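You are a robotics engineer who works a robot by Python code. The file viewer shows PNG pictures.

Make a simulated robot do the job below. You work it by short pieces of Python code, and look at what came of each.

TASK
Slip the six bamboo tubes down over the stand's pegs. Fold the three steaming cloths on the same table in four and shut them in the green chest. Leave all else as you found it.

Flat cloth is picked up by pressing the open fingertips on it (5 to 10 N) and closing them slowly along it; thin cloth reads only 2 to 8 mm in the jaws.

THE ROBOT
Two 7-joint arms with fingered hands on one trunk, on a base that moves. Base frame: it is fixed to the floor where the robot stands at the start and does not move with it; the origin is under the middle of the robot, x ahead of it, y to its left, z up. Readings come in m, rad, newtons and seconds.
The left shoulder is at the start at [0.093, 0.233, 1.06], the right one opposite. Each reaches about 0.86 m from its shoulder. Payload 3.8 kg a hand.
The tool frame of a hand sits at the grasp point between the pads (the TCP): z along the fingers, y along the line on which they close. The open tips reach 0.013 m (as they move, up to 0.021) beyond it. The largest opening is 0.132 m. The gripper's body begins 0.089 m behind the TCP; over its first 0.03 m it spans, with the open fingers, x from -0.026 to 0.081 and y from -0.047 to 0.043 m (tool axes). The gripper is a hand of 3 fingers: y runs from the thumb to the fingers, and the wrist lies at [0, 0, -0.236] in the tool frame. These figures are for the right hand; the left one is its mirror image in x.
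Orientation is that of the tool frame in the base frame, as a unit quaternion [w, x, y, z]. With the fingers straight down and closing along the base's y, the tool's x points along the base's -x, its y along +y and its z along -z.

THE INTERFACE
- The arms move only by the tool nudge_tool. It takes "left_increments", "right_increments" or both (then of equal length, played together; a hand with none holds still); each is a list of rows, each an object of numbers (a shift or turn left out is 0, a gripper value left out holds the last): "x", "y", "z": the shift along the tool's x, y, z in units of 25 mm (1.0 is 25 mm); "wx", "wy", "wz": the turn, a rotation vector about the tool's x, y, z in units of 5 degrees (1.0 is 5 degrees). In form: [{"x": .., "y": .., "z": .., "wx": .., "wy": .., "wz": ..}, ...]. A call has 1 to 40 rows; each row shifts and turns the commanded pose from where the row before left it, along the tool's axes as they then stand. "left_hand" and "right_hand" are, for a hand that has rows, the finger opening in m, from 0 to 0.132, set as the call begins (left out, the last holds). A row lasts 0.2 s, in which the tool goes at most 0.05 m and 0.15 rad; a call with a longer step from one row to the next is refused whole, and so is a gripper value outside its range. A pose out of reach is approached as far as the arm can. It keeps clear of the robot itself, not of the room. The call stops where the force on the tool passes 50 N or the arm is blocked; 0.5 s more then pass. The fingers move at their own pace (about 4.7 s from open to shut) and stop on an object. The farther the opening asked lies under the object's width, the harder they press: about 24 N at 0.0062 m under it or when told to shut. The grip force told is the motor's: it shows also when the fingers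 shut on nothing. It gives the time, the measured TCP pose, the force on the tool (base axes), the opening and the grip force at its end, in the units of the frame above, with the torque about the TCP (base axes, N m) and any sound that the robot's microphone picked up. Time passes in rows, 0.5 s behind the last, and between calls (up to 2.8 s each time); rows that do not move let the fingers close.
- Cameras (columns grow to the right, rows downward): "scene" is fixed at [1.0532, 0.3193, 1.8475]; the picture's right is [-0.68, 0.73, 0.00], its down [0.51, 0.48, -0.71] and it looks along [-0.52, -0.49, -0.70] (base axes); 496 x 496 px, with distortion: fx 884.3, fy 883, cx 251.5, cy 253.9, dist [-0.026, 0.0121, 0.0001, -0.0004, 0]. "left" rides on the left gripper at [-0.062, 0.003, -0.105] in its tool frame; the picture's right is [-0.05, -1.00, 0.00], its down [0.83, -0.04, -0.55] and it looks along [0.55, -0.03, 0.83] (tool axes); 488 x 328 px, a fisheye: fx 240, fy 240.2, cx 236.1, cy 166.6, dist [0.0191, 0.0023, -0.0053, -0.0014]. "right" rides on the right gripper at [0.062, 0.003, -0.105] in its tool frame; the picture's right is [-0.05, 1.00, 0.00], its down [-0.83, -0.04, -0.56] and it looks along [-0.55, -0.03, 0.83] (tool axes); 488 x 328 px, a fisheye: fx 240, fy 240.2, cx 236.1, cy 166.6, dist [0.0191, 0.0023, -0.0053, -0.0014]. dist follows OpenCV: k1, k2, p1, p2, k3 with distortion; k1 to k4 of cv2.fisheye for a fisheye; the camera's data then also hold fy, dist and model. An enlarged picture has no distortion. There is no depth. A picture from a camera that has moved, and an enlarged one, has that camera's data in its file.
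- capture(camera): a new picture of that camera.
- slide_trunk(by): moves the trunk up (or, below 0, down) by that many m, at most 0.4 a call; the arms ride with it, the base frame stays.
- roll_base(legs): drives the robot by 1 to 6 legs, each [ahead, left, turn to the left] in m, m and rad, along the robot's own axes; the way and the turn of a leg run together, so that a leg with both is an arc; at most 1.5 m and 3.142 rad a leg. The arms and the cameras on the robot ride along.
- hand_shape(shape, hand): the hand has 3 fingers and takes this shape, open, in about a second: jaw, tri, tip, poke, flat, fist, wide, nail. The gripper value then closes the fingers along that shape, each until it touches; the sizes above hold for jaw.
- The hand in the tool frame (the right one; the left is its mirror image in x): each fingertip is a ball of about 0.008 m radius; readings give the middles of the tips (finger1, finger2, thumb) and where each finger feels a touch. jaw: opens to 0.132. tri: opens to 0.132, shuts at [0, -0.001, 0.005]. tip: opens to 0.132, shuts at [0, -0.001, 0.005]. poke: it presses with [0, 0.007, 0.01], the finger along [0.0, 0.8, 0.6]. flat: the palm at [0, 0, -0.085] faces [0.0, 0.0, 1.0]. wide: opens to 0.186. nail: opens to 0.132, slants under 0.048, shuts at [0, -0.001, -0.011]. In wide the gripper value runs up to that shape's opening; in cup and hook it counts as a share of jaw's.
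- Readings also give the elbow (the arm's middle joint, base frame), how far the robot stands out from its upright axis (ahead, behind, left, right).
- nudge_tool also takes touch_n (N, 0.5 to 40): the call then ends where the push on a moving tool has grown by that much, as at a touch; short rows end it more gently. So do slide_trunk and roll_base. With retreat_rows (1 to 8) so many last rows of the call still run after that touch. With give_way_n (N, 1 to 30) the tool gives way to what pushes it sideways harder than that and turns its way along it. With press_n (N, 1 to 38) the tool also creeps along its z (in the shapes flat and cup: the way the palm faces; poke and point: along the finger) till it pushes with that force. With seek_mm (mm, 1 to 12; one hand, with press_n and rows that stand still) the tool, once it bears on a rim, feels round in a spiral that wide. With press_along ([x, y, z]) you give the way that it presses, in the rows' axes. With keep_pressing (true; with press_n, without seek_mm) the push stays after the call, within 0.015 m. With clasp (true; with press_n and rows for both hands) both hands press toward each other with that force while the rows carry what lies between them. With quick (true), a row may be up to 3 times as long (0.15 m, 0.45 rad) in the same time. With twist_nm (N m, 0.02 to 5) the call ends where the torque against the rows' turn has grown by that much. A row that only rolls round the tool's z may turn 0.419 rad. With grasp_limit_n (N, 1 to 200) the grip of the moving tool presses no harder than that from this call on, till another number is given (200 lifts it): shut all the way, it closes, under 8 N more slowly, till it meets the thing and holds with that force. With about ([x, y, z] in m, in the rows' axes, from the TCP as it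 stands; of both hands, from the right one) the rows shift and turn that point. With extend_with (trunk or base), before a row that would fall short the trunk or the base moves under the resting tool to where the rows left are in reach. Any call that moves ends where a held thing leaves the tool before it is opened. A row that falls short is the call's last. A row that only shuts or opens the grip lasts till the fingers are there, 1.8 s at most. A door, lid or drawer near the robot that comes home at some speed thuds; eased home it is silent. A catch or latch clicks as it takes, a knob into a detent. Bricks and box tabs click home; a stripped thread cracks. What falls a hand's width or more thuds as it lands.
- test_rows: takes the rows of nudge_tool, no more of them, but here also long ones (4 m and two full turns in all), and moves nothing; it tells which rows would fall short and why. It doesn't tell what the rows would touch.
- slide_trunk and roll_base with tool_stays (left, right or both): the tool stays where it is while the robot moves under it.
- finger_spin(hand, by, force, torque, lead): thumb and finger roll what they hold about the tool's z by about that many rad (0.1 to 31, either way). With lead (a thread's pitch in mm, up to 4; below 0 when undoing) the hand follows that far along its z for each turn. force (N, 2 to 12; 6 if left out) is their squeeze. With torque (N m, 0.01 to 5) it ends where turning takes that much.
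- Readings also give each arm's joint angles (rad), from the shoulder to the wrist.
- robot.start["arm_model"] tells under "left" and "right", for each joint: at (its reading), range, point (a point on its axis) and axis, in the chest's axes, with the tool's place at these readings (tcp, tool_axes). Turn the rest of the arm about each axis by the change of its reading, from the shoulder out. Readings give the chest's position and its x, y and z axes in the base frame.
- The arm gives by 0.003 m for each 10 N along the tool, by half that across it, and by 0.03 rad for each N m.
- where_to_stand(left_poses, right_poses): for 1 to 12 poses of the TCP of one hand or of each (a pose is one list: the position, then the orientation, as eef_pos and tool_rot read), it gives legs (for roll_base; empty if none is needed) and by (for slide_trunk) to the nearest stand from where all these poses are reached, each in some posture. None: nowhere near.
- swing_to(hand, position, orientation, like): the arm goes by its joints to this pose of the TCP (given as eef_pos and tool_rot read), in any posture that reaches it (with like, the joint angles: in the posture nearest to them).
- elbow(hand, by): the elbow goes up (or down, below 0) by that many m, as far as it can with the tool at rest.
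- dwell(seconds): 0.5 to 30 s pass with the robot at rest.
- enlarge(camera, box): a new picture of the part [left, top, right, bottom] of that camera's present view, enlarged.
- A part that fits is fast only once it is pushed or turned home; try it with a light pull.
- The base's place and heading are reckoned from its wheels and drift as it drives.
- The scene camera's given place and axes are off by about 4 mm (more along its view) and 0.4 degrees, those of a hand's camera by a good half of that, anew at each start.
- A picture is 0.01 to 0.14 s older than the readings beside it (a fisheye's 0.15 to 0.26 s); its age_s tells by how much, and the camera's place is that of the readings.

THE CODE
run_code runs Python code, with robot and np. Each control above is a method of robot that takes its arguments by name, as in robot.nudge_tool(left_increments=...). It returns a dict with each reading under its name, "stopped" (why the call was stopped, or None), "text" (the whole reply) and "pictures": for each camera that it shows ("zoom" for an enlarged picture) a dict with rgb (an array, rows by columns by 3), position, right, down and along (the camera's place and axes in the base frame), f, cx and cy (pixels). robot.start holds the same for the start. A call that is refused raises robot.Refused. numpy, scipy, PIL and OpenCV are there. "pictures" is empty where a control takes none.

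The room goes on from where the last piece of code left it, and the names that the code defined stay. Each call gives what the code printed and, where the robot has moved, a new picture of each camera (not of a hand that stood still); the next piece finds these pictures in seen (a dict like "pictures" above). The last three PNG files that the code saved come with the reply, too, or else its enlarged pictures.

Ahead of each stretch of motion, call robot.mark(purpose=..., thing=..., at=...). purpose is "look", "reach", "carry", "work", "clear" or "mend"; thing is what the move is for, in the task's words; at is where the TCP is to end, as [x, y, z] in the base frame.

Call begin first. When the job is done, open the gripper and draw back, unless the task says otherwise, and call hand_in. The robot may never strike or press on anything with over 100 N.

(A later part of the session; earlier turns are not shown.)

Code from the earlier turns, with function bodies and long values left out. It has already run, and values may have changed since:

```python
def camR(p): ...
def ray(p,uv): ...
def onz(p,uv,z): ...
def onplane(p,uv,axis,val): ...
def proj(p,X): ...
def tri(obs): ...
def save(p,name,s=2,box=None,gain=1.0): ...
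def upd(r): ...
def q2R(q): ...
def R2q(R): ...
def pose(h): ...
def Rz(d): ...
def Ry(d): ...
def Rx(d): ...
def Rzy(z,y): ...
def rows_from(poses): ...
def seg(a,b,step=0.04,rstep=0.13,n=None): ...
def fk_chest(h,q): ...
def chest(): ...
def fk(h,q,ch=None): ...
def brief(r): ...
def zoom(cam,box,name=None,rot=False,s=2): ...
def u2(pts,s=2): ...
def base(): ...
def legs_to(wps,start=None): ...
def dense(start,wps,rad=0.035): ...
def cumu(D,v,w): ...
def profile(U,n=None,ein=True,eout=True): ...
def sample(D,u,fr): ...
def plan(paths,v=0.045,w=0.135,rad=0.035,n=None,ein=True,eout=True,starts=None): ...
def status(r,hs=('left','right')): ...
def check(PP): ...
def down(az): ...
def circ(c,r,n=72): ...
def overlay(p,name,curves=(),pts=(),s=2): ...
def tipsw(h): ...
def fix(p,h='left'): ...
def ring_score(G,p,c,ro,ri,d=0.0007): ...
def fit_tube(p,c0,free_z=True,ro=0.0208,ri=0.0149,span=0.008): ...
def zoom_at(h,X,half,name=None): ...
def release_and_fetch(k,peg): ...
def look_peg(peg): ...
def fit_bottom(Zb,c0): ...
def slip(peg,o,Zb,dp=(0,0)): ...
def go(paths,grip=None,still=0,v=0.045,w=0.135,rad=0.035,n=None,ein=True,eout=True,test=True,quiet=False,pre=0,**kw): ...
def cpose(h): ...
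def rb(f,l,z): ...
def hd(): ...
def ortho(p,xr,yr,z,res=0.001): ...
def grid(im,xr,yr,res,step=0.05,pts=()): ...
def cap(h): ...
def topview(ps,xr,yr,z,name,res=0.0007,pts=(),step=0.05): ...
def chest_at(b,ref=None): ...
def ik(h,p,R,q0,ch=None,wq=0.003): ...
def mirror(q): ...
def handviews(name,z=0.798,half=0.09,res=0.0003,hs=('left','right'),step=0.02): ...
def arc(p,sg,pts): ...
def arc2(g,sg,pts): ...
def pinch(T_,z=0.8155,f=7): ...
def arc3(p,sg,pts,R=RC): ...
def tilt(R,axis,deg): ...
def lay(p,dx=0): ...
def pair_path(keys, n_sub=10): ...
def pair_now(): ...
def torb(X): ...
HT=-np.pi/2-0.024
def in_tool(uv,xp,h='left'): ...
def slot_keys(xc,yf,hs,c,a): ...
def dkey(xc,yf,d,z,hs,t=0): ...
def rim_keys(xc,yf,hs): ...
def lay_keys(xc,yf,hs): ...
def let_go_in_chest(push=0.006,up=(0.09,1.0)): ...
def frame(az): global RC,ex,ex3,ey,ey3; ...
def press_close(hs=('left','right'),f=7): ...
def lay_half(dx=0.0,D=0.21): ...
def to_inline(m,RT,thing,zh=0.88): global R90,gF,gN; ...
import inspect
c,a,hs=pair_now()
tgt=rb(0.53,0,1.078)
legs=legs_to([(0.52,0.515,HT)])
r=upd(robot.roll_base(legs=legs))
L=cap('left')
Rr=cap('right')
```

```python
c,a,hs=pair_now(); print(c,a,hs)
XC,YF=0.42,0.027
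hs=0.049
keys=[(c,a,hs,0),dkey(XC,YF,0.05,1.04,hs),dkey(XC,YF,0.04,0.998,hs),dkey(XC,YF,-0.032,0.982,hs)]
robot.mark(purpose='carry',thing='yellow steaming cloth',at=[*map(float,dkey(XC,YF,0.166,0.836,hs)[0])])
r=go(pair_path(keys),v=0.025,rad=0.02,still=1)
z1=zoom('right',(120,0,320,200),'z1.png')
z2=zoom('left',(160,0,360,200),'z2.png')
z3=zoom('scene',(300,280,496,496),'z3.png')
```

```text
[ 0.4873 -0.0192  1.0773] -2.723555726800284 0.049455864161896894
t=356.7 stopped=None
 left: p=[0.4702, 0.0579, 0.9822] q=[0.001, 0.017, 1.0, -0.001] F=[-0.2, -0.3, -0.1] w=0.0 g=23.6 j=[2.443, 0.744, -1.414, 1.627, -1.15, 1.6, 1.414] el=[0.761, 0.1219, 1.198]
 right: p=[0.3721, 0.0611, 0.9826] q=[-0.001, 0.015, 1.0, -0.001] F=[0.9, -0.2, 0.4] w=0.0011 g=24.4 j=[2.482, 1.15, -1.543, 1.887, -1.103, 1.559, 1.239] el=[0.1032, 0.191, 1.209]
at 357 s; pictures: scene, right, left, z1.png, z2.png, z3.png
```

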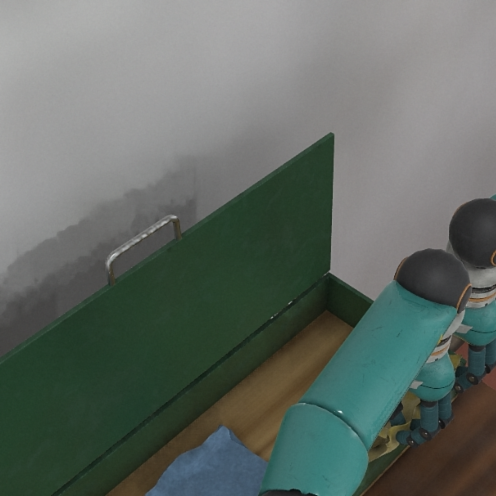

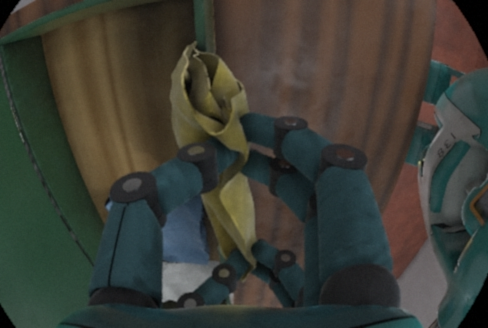

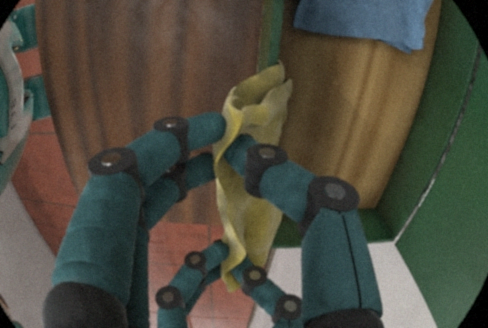

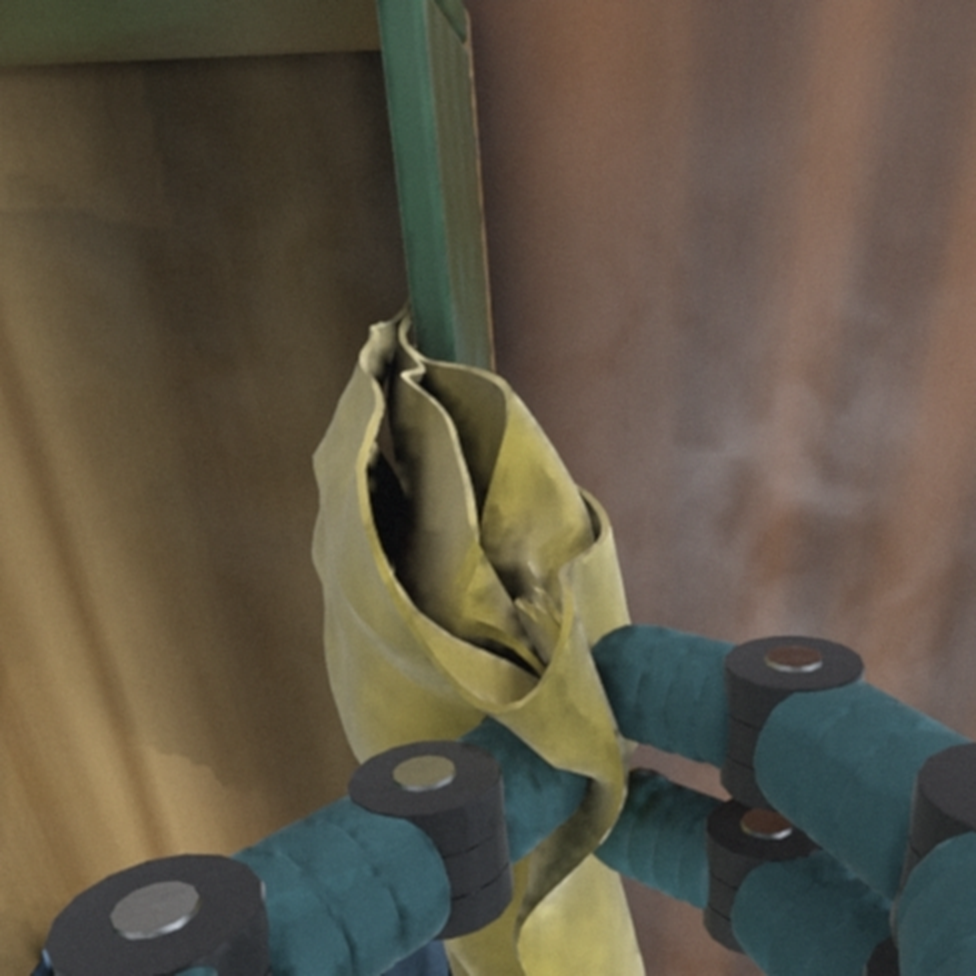

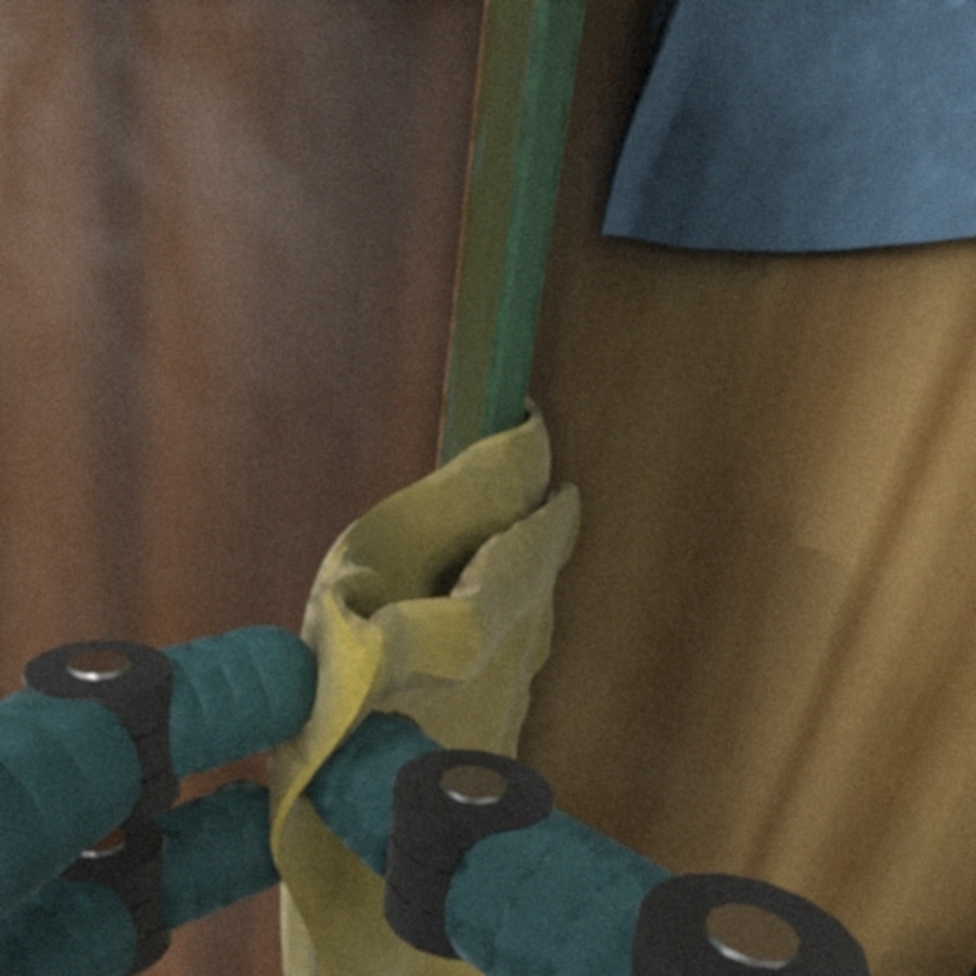

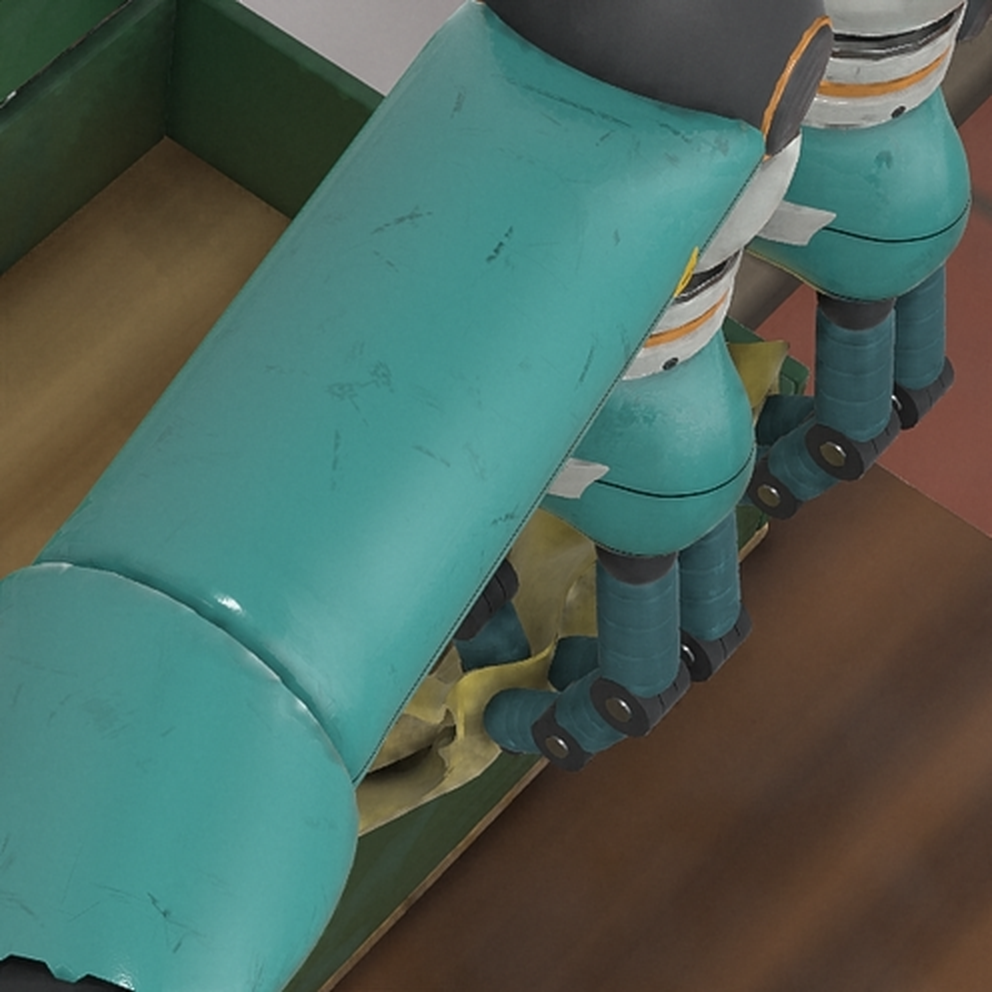

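```python
c,a,hs=pair_now()
r=go(pair_path([(c,a,hs,0)]+lay_keys(XC,YF,hs+0.002)),v=0.026,rad=0.02,still=1,ein=False)
L=cap('left'); Rr=cap('right')
topview([L,Rr],(0.24,0.62),(-0.24,0.08),0.82,'t1.png',res=0.0006)
z1=zoom('right',(200,20,440,260),'z1.png')
z2=zoom('left',(40,20,280,260),'z2.png')
```

```text
t=359.5 stopped=None
 left: p=[0.4657, -0.1395, 0.8359] q=[-0.005, 0.011, 0.999, -0.051] F=[-4.2, -0.2, 1.2] w=0.0 g=23.5 j=[2.18, 0.415, -1.557, 0.808, -1.396, 1.407, 0.857] el=[0.677, 0.0972, 1.091]
 right: p=[0.3678, -0.1367, 0.8362] q=[0.0, 0.009, 0.999, -0.051] F=[5.2, 0.2, 1.6] w=0.0011 g=23.5 j=[2.166, 0.798, -1.642, 1.164, -1.363, 1.328, 0.798] el=[0.1841, 0.1201, 1.113]
at 360 s; pictures: scene, right, left, t1.png, z1.png, z2.png
```

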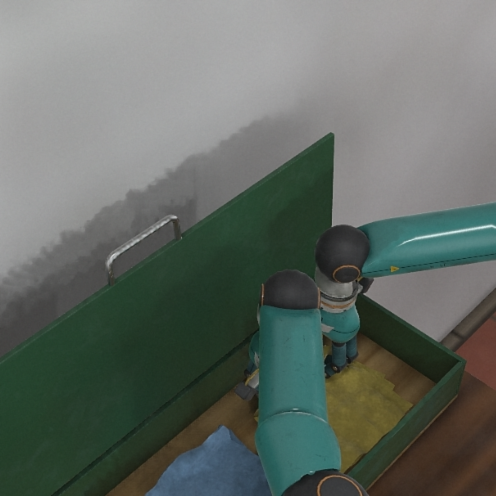

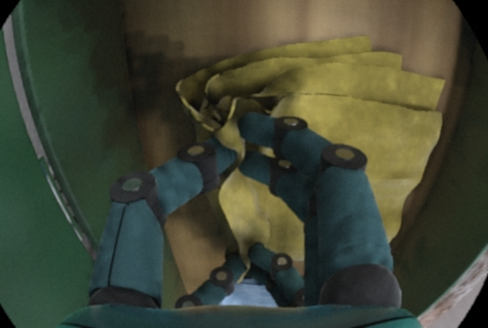

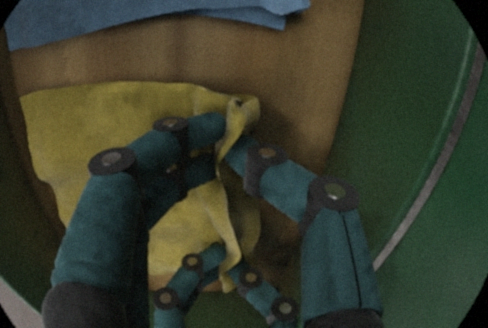

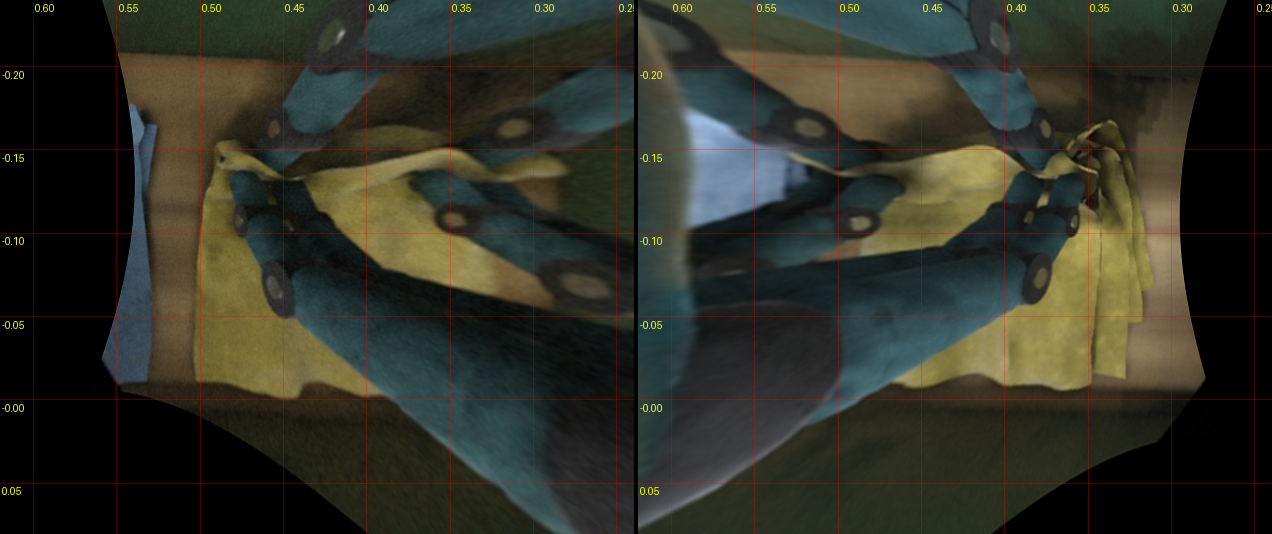

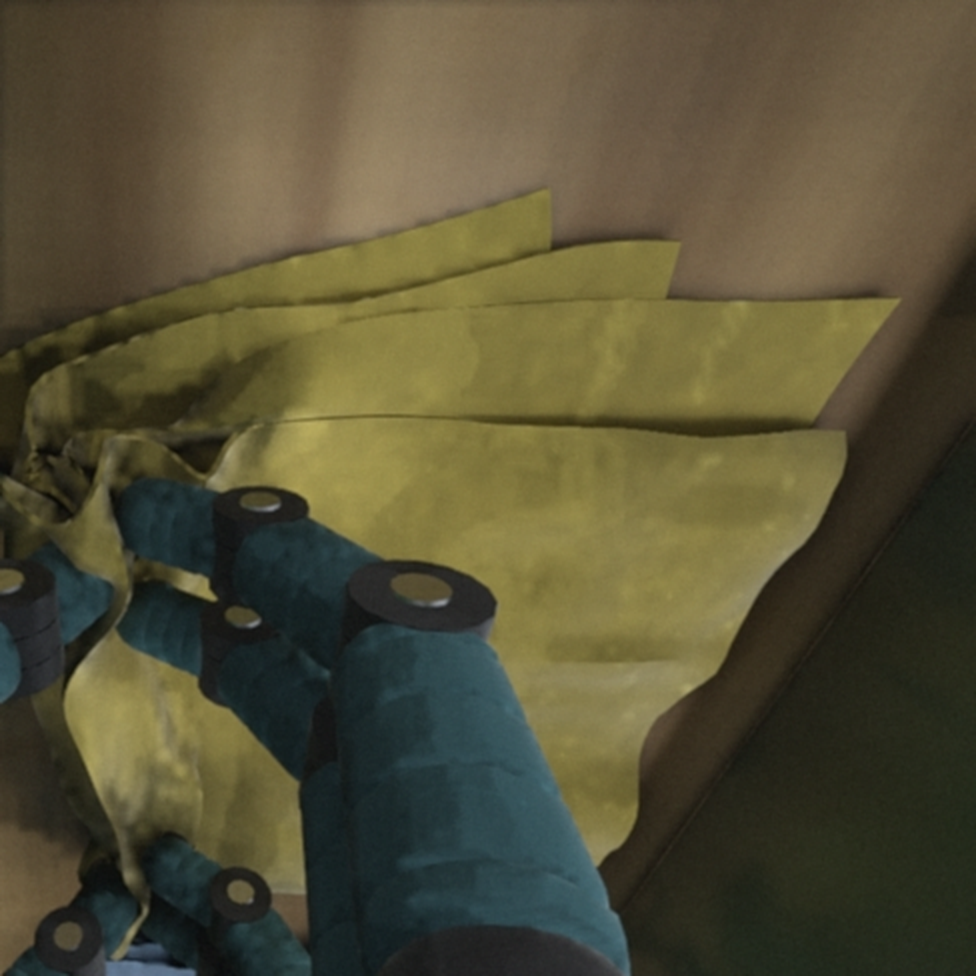

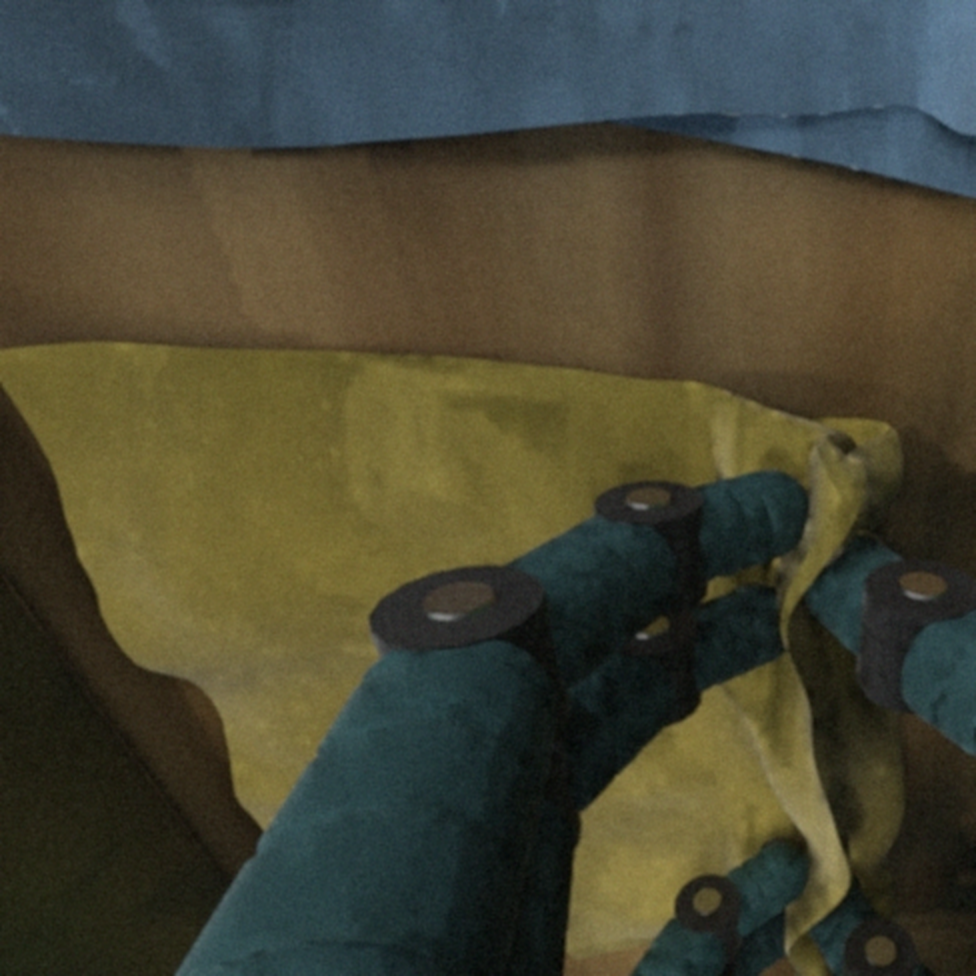

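```python
z1f=fix(z1,'right')
print([np.round(onz(z1f,u2([p]),z)[0],3) for p,z in zip([(845,432),(900,298),(680,241),(550,188)],[0.828,0.823,0.818,0.813])])
c,a,hs_=pair_now(); hs=0.0485
up=[(c,a,hs_,-6),dkey(XC,YF,0.12,0.90,hs,0),dkey(XC,YF,0.05,0.985,hs,8),dkey(XC,YF,0.0,0.992,hs,15),dkey(XC,YF,-0.018,0.984,hs,16)]
lay=[dkey(XC,YF,d,z,hs+0.0005,t) for d,z,t in [(-0.005,0.962,16),(0.04,0.928,15),(0.09,0.888,10),(0.135,0.853,1),(0.168,0.836,-6)]]
PP=plan(pair_path(up+lay),0.03,0.135,0.02,None,True,True,starts={h:cpose(h) for h in ('left','right')})
print(check(PP))
```

```text
[array([ 0.346, -0.017,  0.828]), array([ 0.328, -0.016,  0.823]), array([ 0.319, -0.046,  0.818]), array([ 0.31 , -0.065,  0.813])]
every row is in reach
left fingertips at the last pose, as now bent (base frame): [[0.478, -0.135, 0.83], [0.454, -0.132, 0.83], [0.466, -0.149, 0.832]]
right fingertips at the last pose, as now bent (base frame): [[0.352, -0.13, 0.831], [0.376, -0.132, 0.83], [0.363, -0.147, 0.833]]
at 360 s; pictures: scene
```

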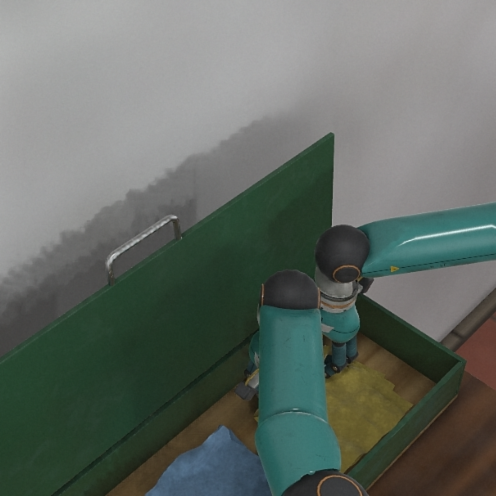

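```python
robot.mark(purpose='mend',thing='yellow steaming cloth',at=[*map(float,lay[-1][0])])
r=go(pair_path(up+lay[:1]),v=0.028,rad=0.015,still=1)
z1=zoom('right',(120,0,340,220),'z1.png')
z2=zoom('left',(140,0,360,220),'z2.png')
```

```text
t=362.6 stopped=None
 left: p=[0.4692, 0.0298, 0.9616] q=[0.004, 0.013, 0.99, 0.138] F=[-1.3, -0.3, -0.3] w=0.0 g=23.6 j=[2.335, 0.62, -1.417, 1.25, -1.016, 1.754, 1.178] el=[0.7293, 0.1059, 1.16]
 right: p=[0.3702, 0.0327, 0.962] q=[0.003, 0.016, 0.99, 0.138] F=[2.1, 0.2, 0.7] w=0.0011 g=24.3 j=[2.358, 1.009, -1.555, 1.531, -0.965, 1.712, 1.028] el=[0.1358, 0.1572, 1.1801]
at 363 s; pictures: scene, right, left, z1.png, z2.png
```

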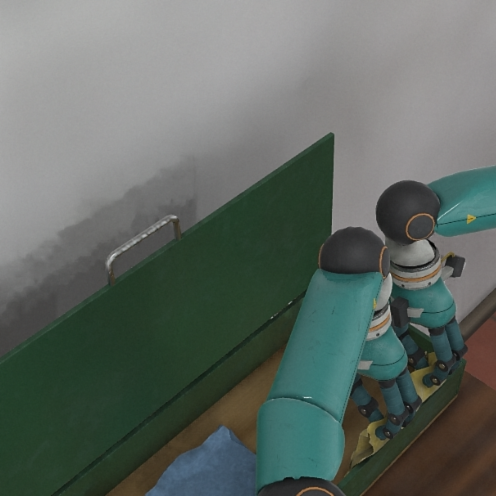

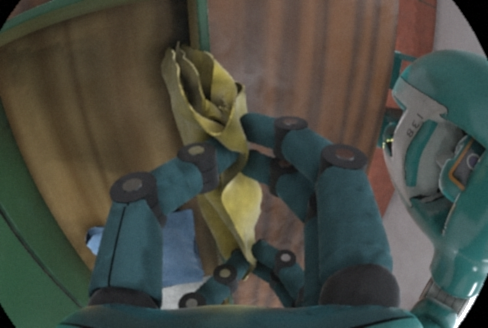

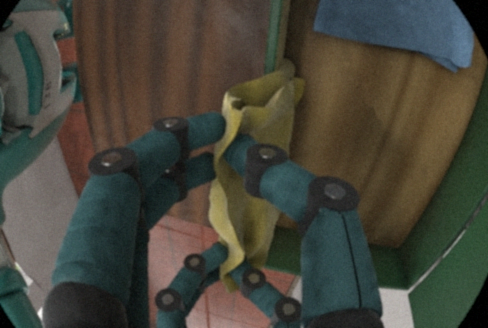

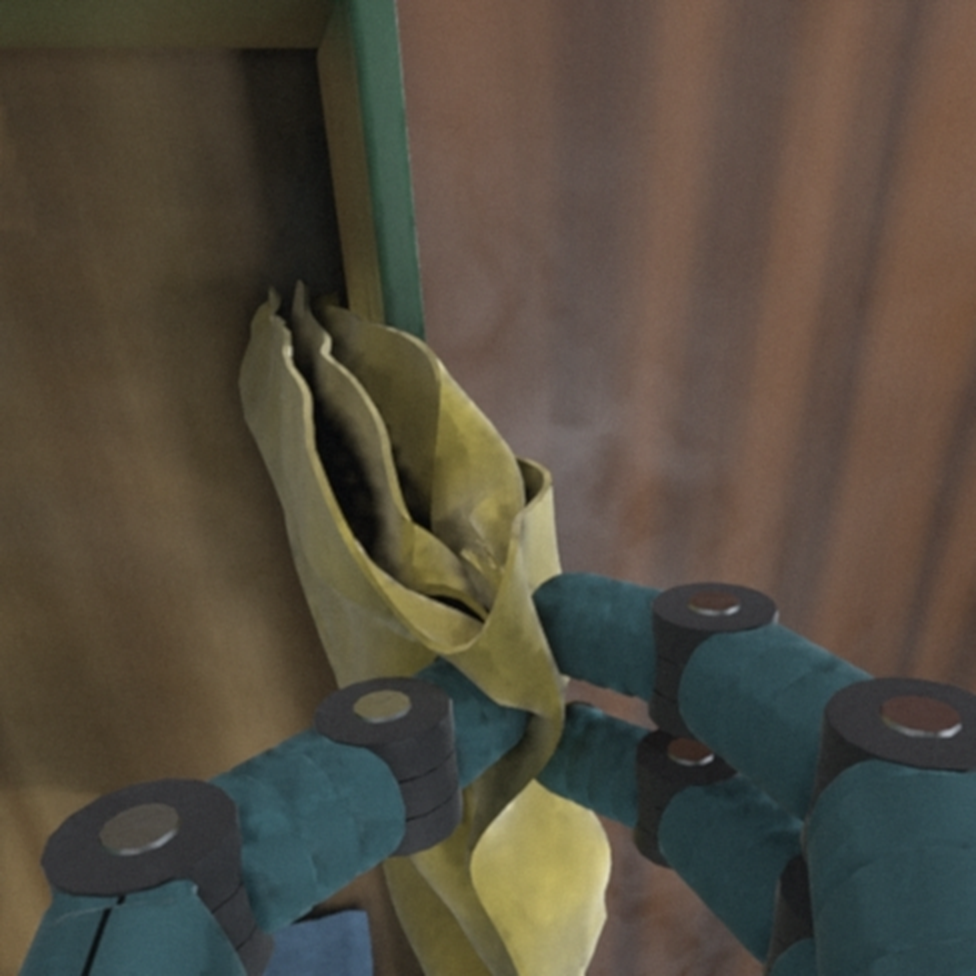

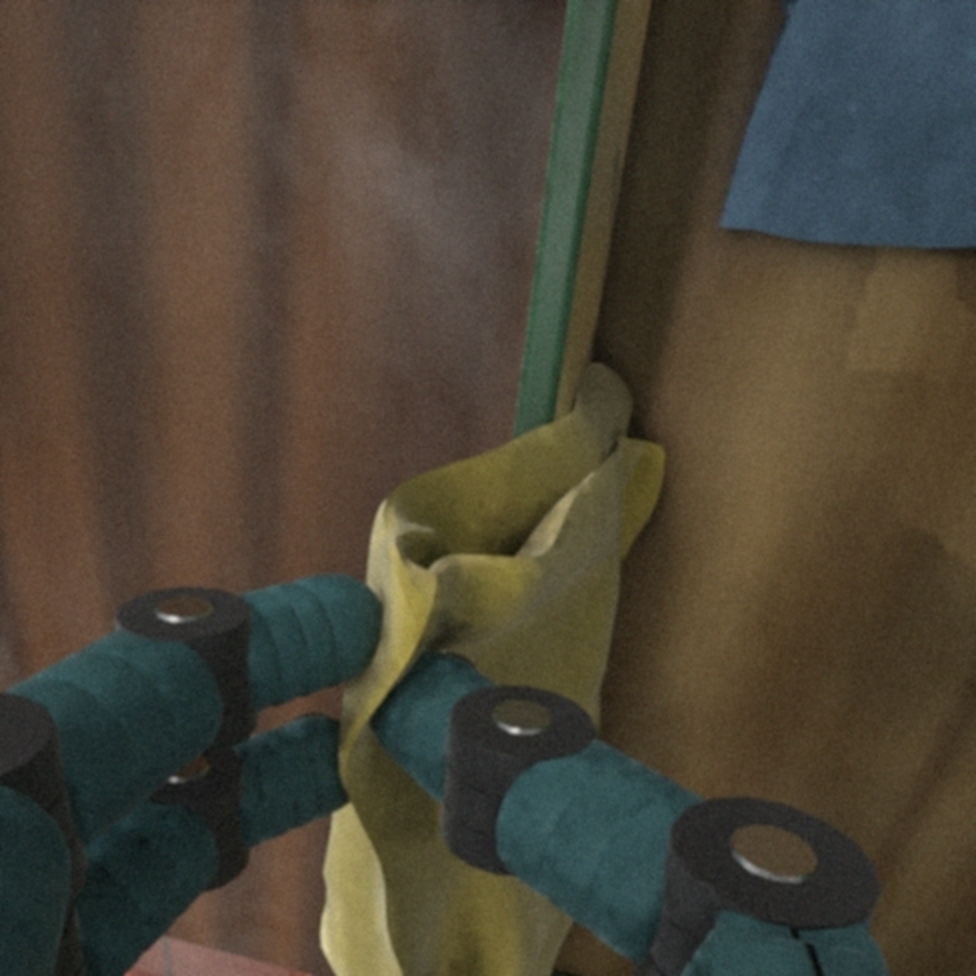

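```python
c,a,hs_=pair_now()
robot.mark(purpose='carry',thing='yellow steaming cloth',at=[*map(float,lay[-1][0])])
r=go(pair_path(lay),v=0.026,rad=0.02,still=1,ein=False)
L=cap('left'); Rr=cap('right')
topview([L,Rr],(0.24,0.62),(-0.24,0.08),0.82,'t1.png',res=0.0006)
z1=zoom('right',(200,20,460,280),'z1.png')
z2=zoom('left',(10,20,280,290),'z2.png')
```

```text
t=365.1 stopped=None
 left: p=[0.4643, -0.142, 0.8359] q=[0.0, 0.016, 0.999, -0.051] F=[-3.4, 0.0, 1.3] w=0.0 g=23.9 j=[2.192, 0.398, -1.567, 0.771, -1.386, 1.415, 0.833] el=[0.67, 0.098, 1.0889]
 right: p=[0.3671, -0.1386, 0.836] q=[-0.002, 0.012, 0.999, -0.048] F=[4.0, 0.8, 2.5] w=0.0011 g=24.0 j=[2.185, 0.789, -1.667, 1.143, -1.337, 1.328, 0.789] el=[0.1878, 0.119, 1.1141]
at 365 s; pictures: scene, right, left, t1.png, z1.png, z2.png
```

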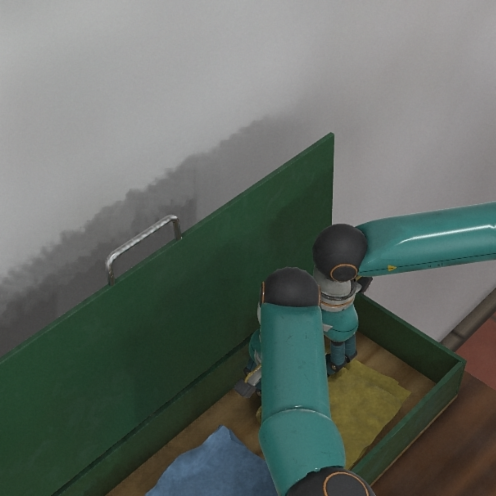

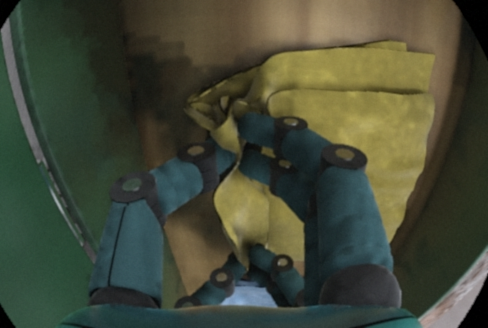

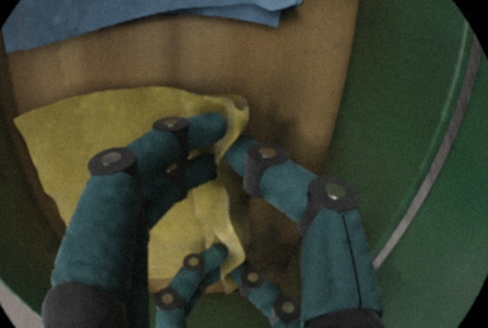

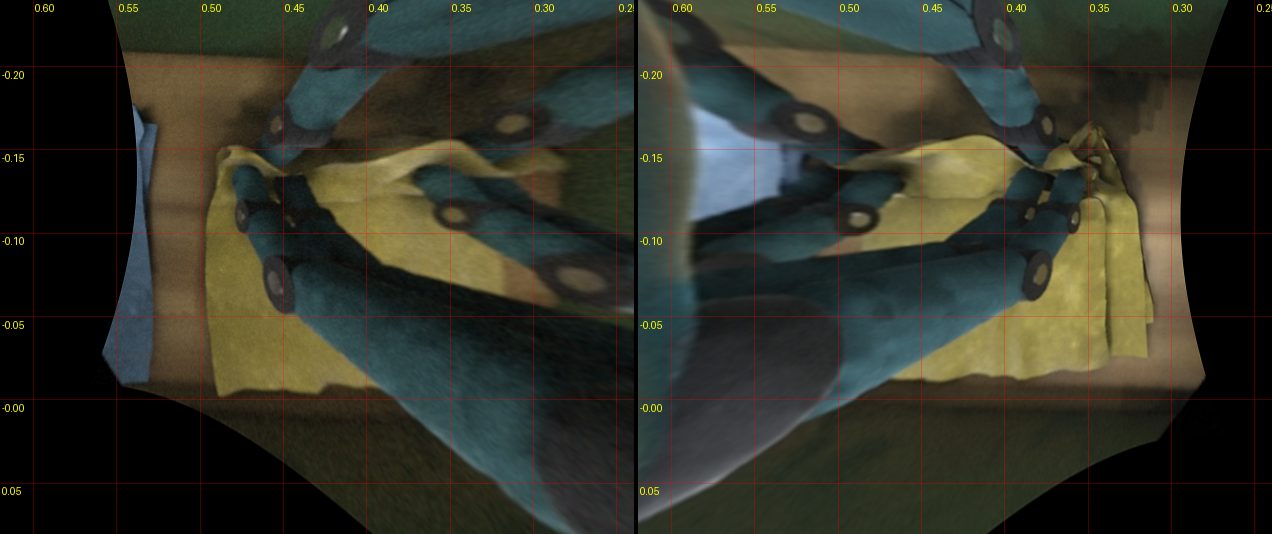

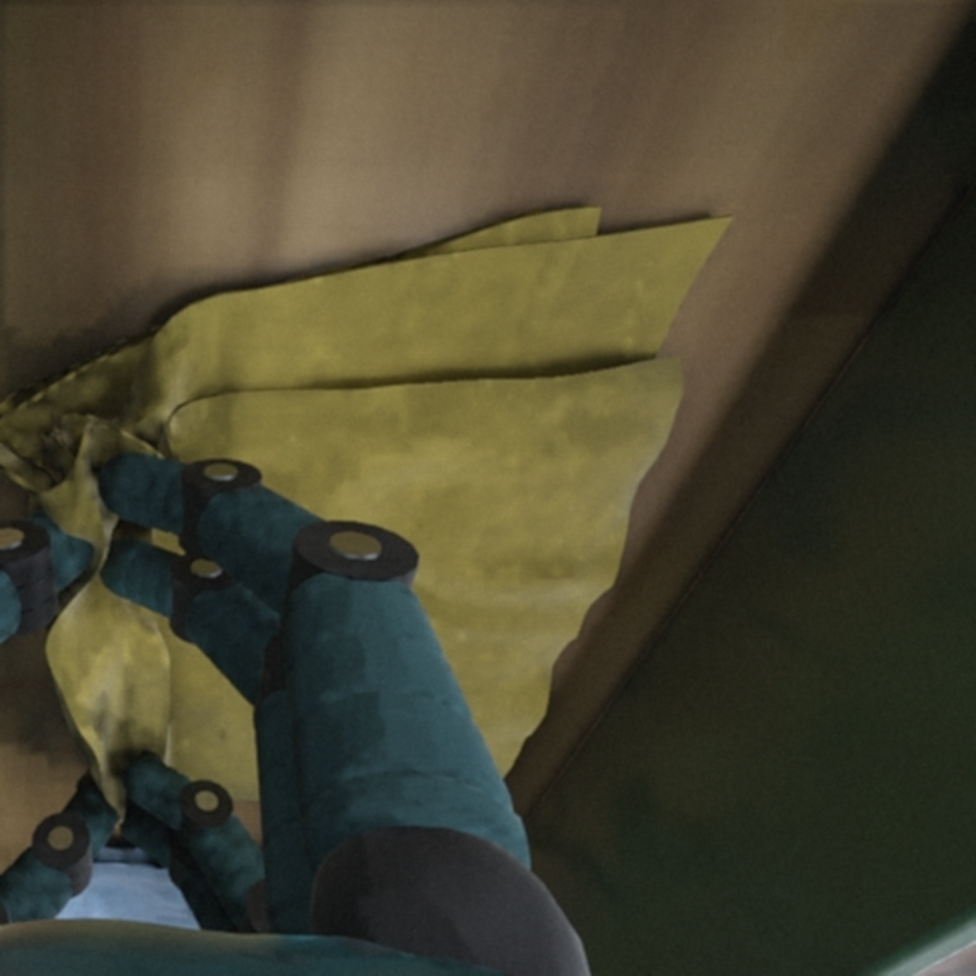

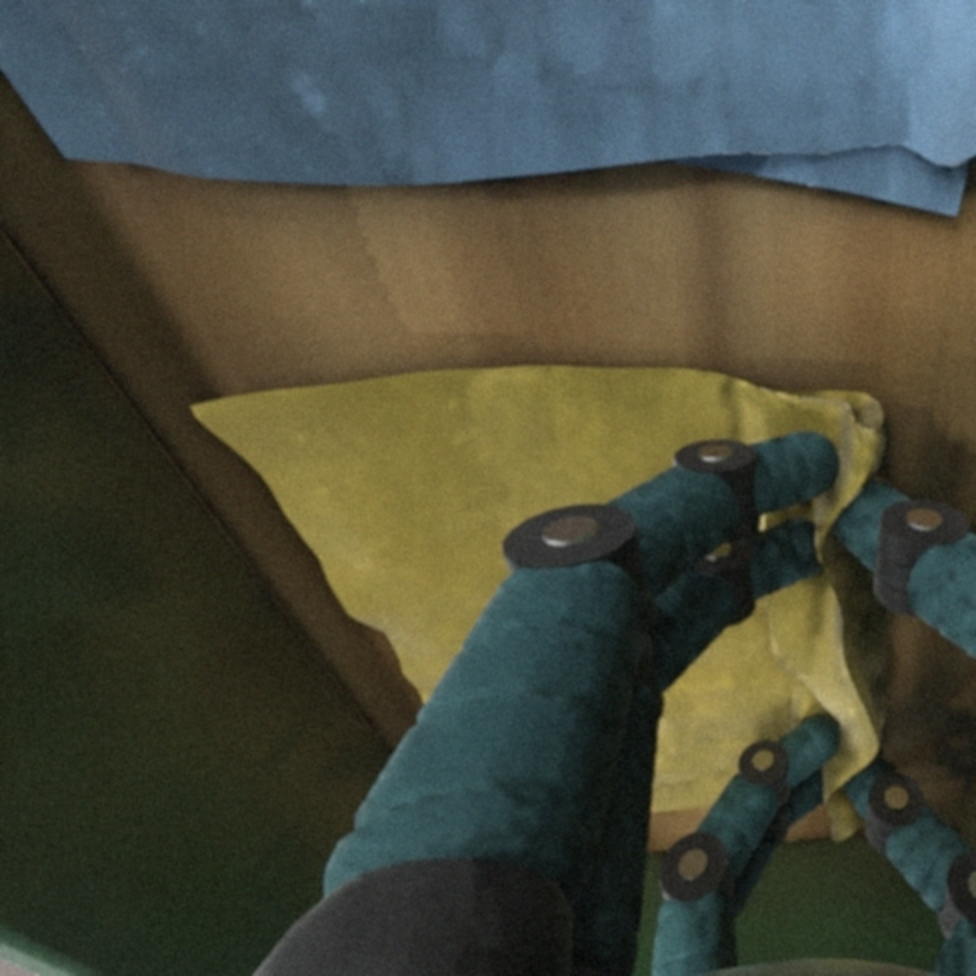

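```python
let_go_in_chest(up=(0.12,1.0))
L=cap('left'); Rr=cap('right')
topview([L,Rr],(0.24,0.78),(-0.24,0.08),0.82,'t1.png',res=0.0007)
z1=zoom('right',(100,20,330,250),'z1.png')
z2=zoom('left',(160,20,400,260),'z2.png')
```

```text
t=366.3 stopped=None
 left: p=[0.4652, -0.148, 0.8379] q=[0.001, 0.016, 0.999, -0.051] F=[0.2, 0.4, 0.1] w=0.0238 g=0.0 j=[2.194, 0.377, -1.564, 0.717, -1.384, 1.424, 0.799] el=[0.664, 0.099, 1.0881]
 right: p=[0.3651, -0.1456, 0.8371] q=[-0.001, 0.019, 0.998, -0.056] F=[0.2, -0.2, 0.5] w=0.0237 g=2.0 j=[2.185, 0.784, -1.667, 1.124, -1.344, 1.321, 0.789] el=[0.1891, 0.1189, 1.113]
t=368.7 stopped=None
 left: p=[0.4887, -0.0278, 0.9997] q=[-0.002, 0.012, 1.0, -0.004] F=[0.1, 0.2, 0.2] w=0.0234 g=0.0 j=[2.44, 0.7, -1.464, 1.283, -1.175, 1.667, 1.126] el=[0.7481, 0.119, 1.1939]
 right: p=[0.3483, -0.0254, 0.9997] q=[0.002, 0.013, 1.0, 0.001] F=[0.5, -0.3, 0.4] w=0.0219 g=0.1 j=[2.438, 1.061, -1.553, 1.508, -1.143, 1.648, 0.958] el=[0.1258, 0.1718, 1.1998]
at 369 s; pictures: scene, right, left, t1.png, z1.png, z2.png
```

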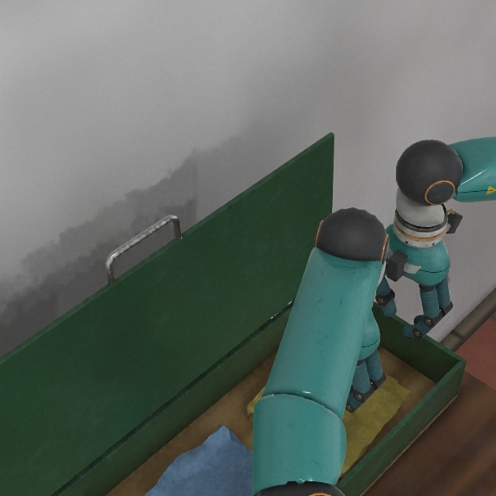

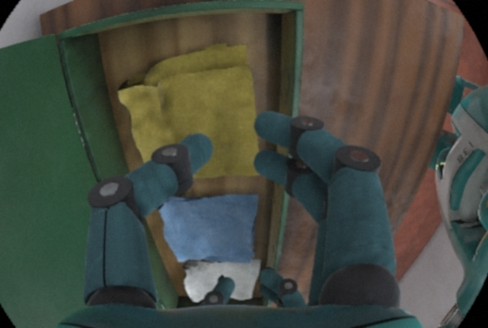

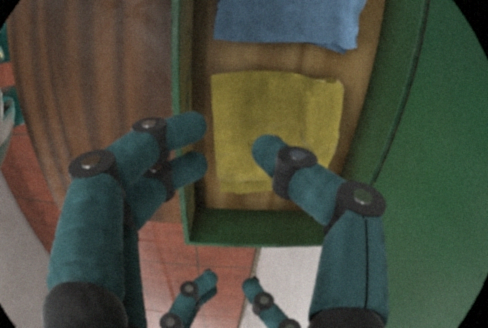

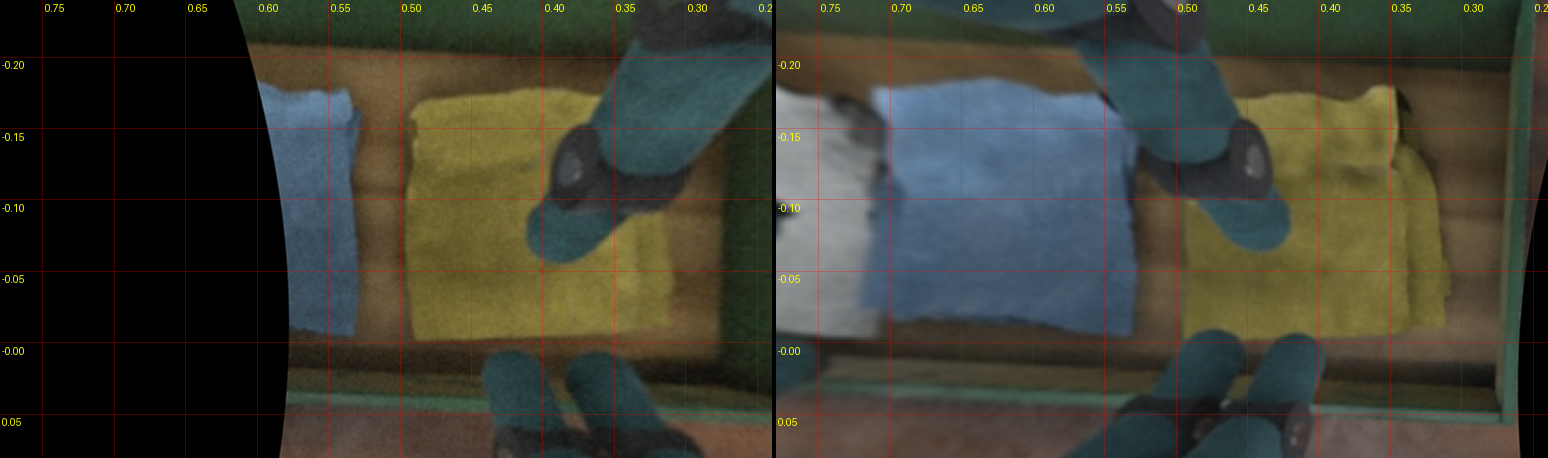

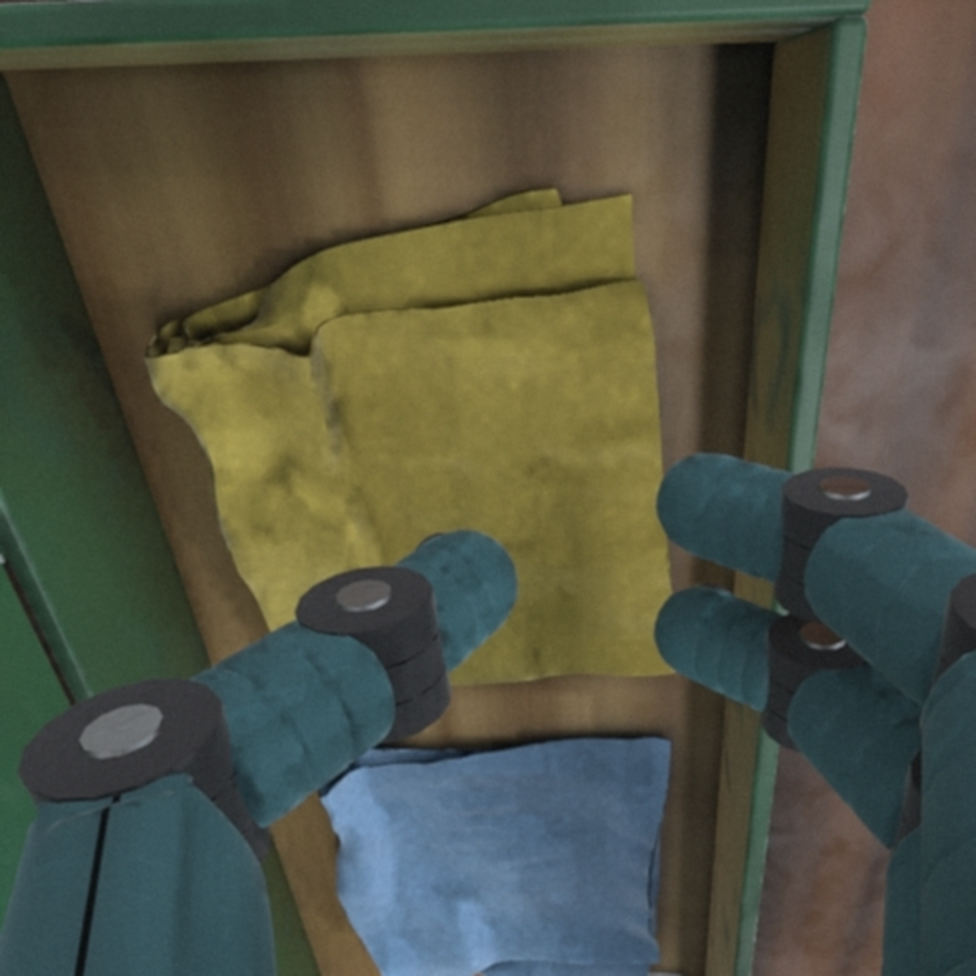

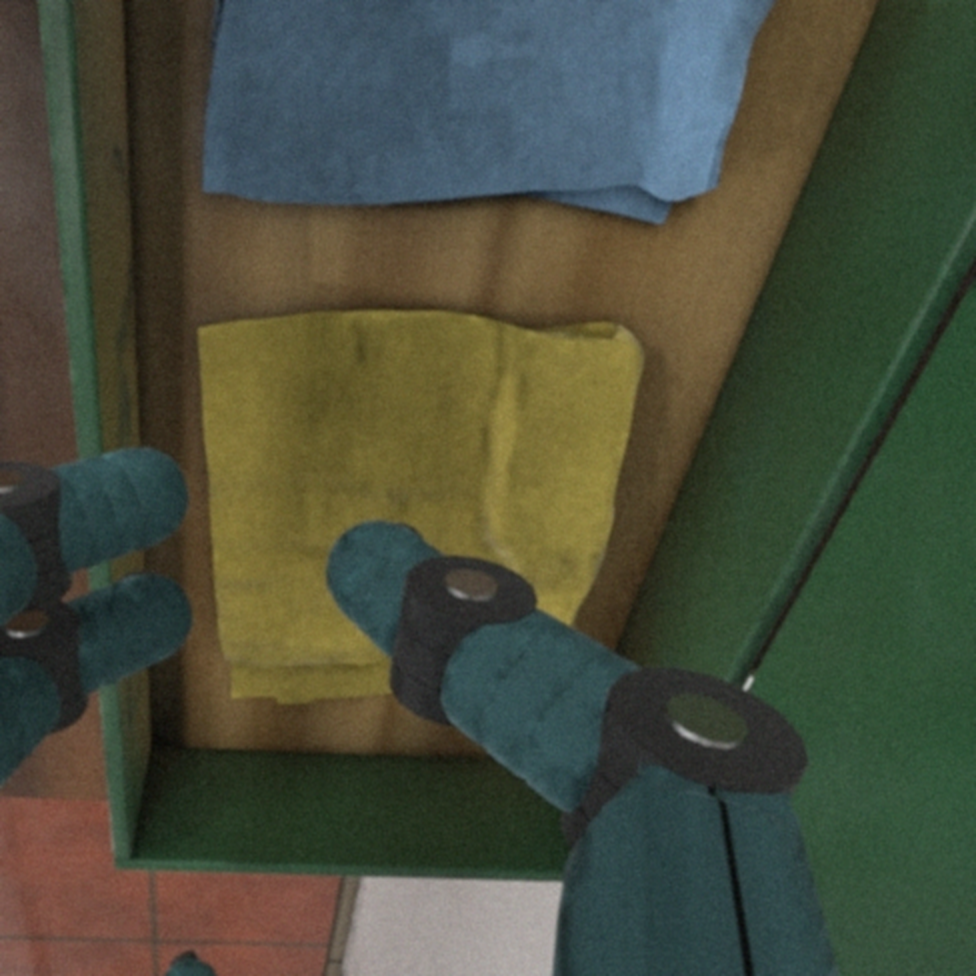

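```python
S=robot.capture(camera='scene')['pictures']['scene']
zs1=zoom('scene',(90,190,210,310),'z1.png')
zs2=zoom('scene',(260,110,480,400),'z2.png')
zr=zoom('right',(20,0,320,130),'z3.png')
zrf=fix(zr,'right')
print(zs1['rgb'].shape,zs2['rgb'].shape,zr['rgb'].shape)
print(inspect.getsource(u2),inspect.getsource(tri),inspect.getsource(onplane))
```

```text
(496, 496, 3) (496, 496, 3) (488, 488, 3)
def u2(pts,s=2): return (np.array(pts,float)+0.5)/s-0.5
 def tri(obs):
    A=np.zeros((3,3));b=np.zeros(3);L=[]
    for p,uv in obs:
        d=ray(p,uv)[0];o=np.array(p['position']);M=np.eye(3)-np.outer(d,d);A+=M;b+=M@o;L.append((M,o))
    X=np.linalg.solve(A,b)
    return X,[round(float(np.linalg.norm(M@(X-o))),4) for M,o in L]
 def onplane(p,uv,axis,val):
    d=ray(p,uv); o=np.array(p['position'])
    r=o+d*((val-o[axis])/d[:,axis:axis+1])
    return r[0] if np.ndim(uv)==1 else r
at 369 s; pictures: z1.png, z2.png, z3.png
```

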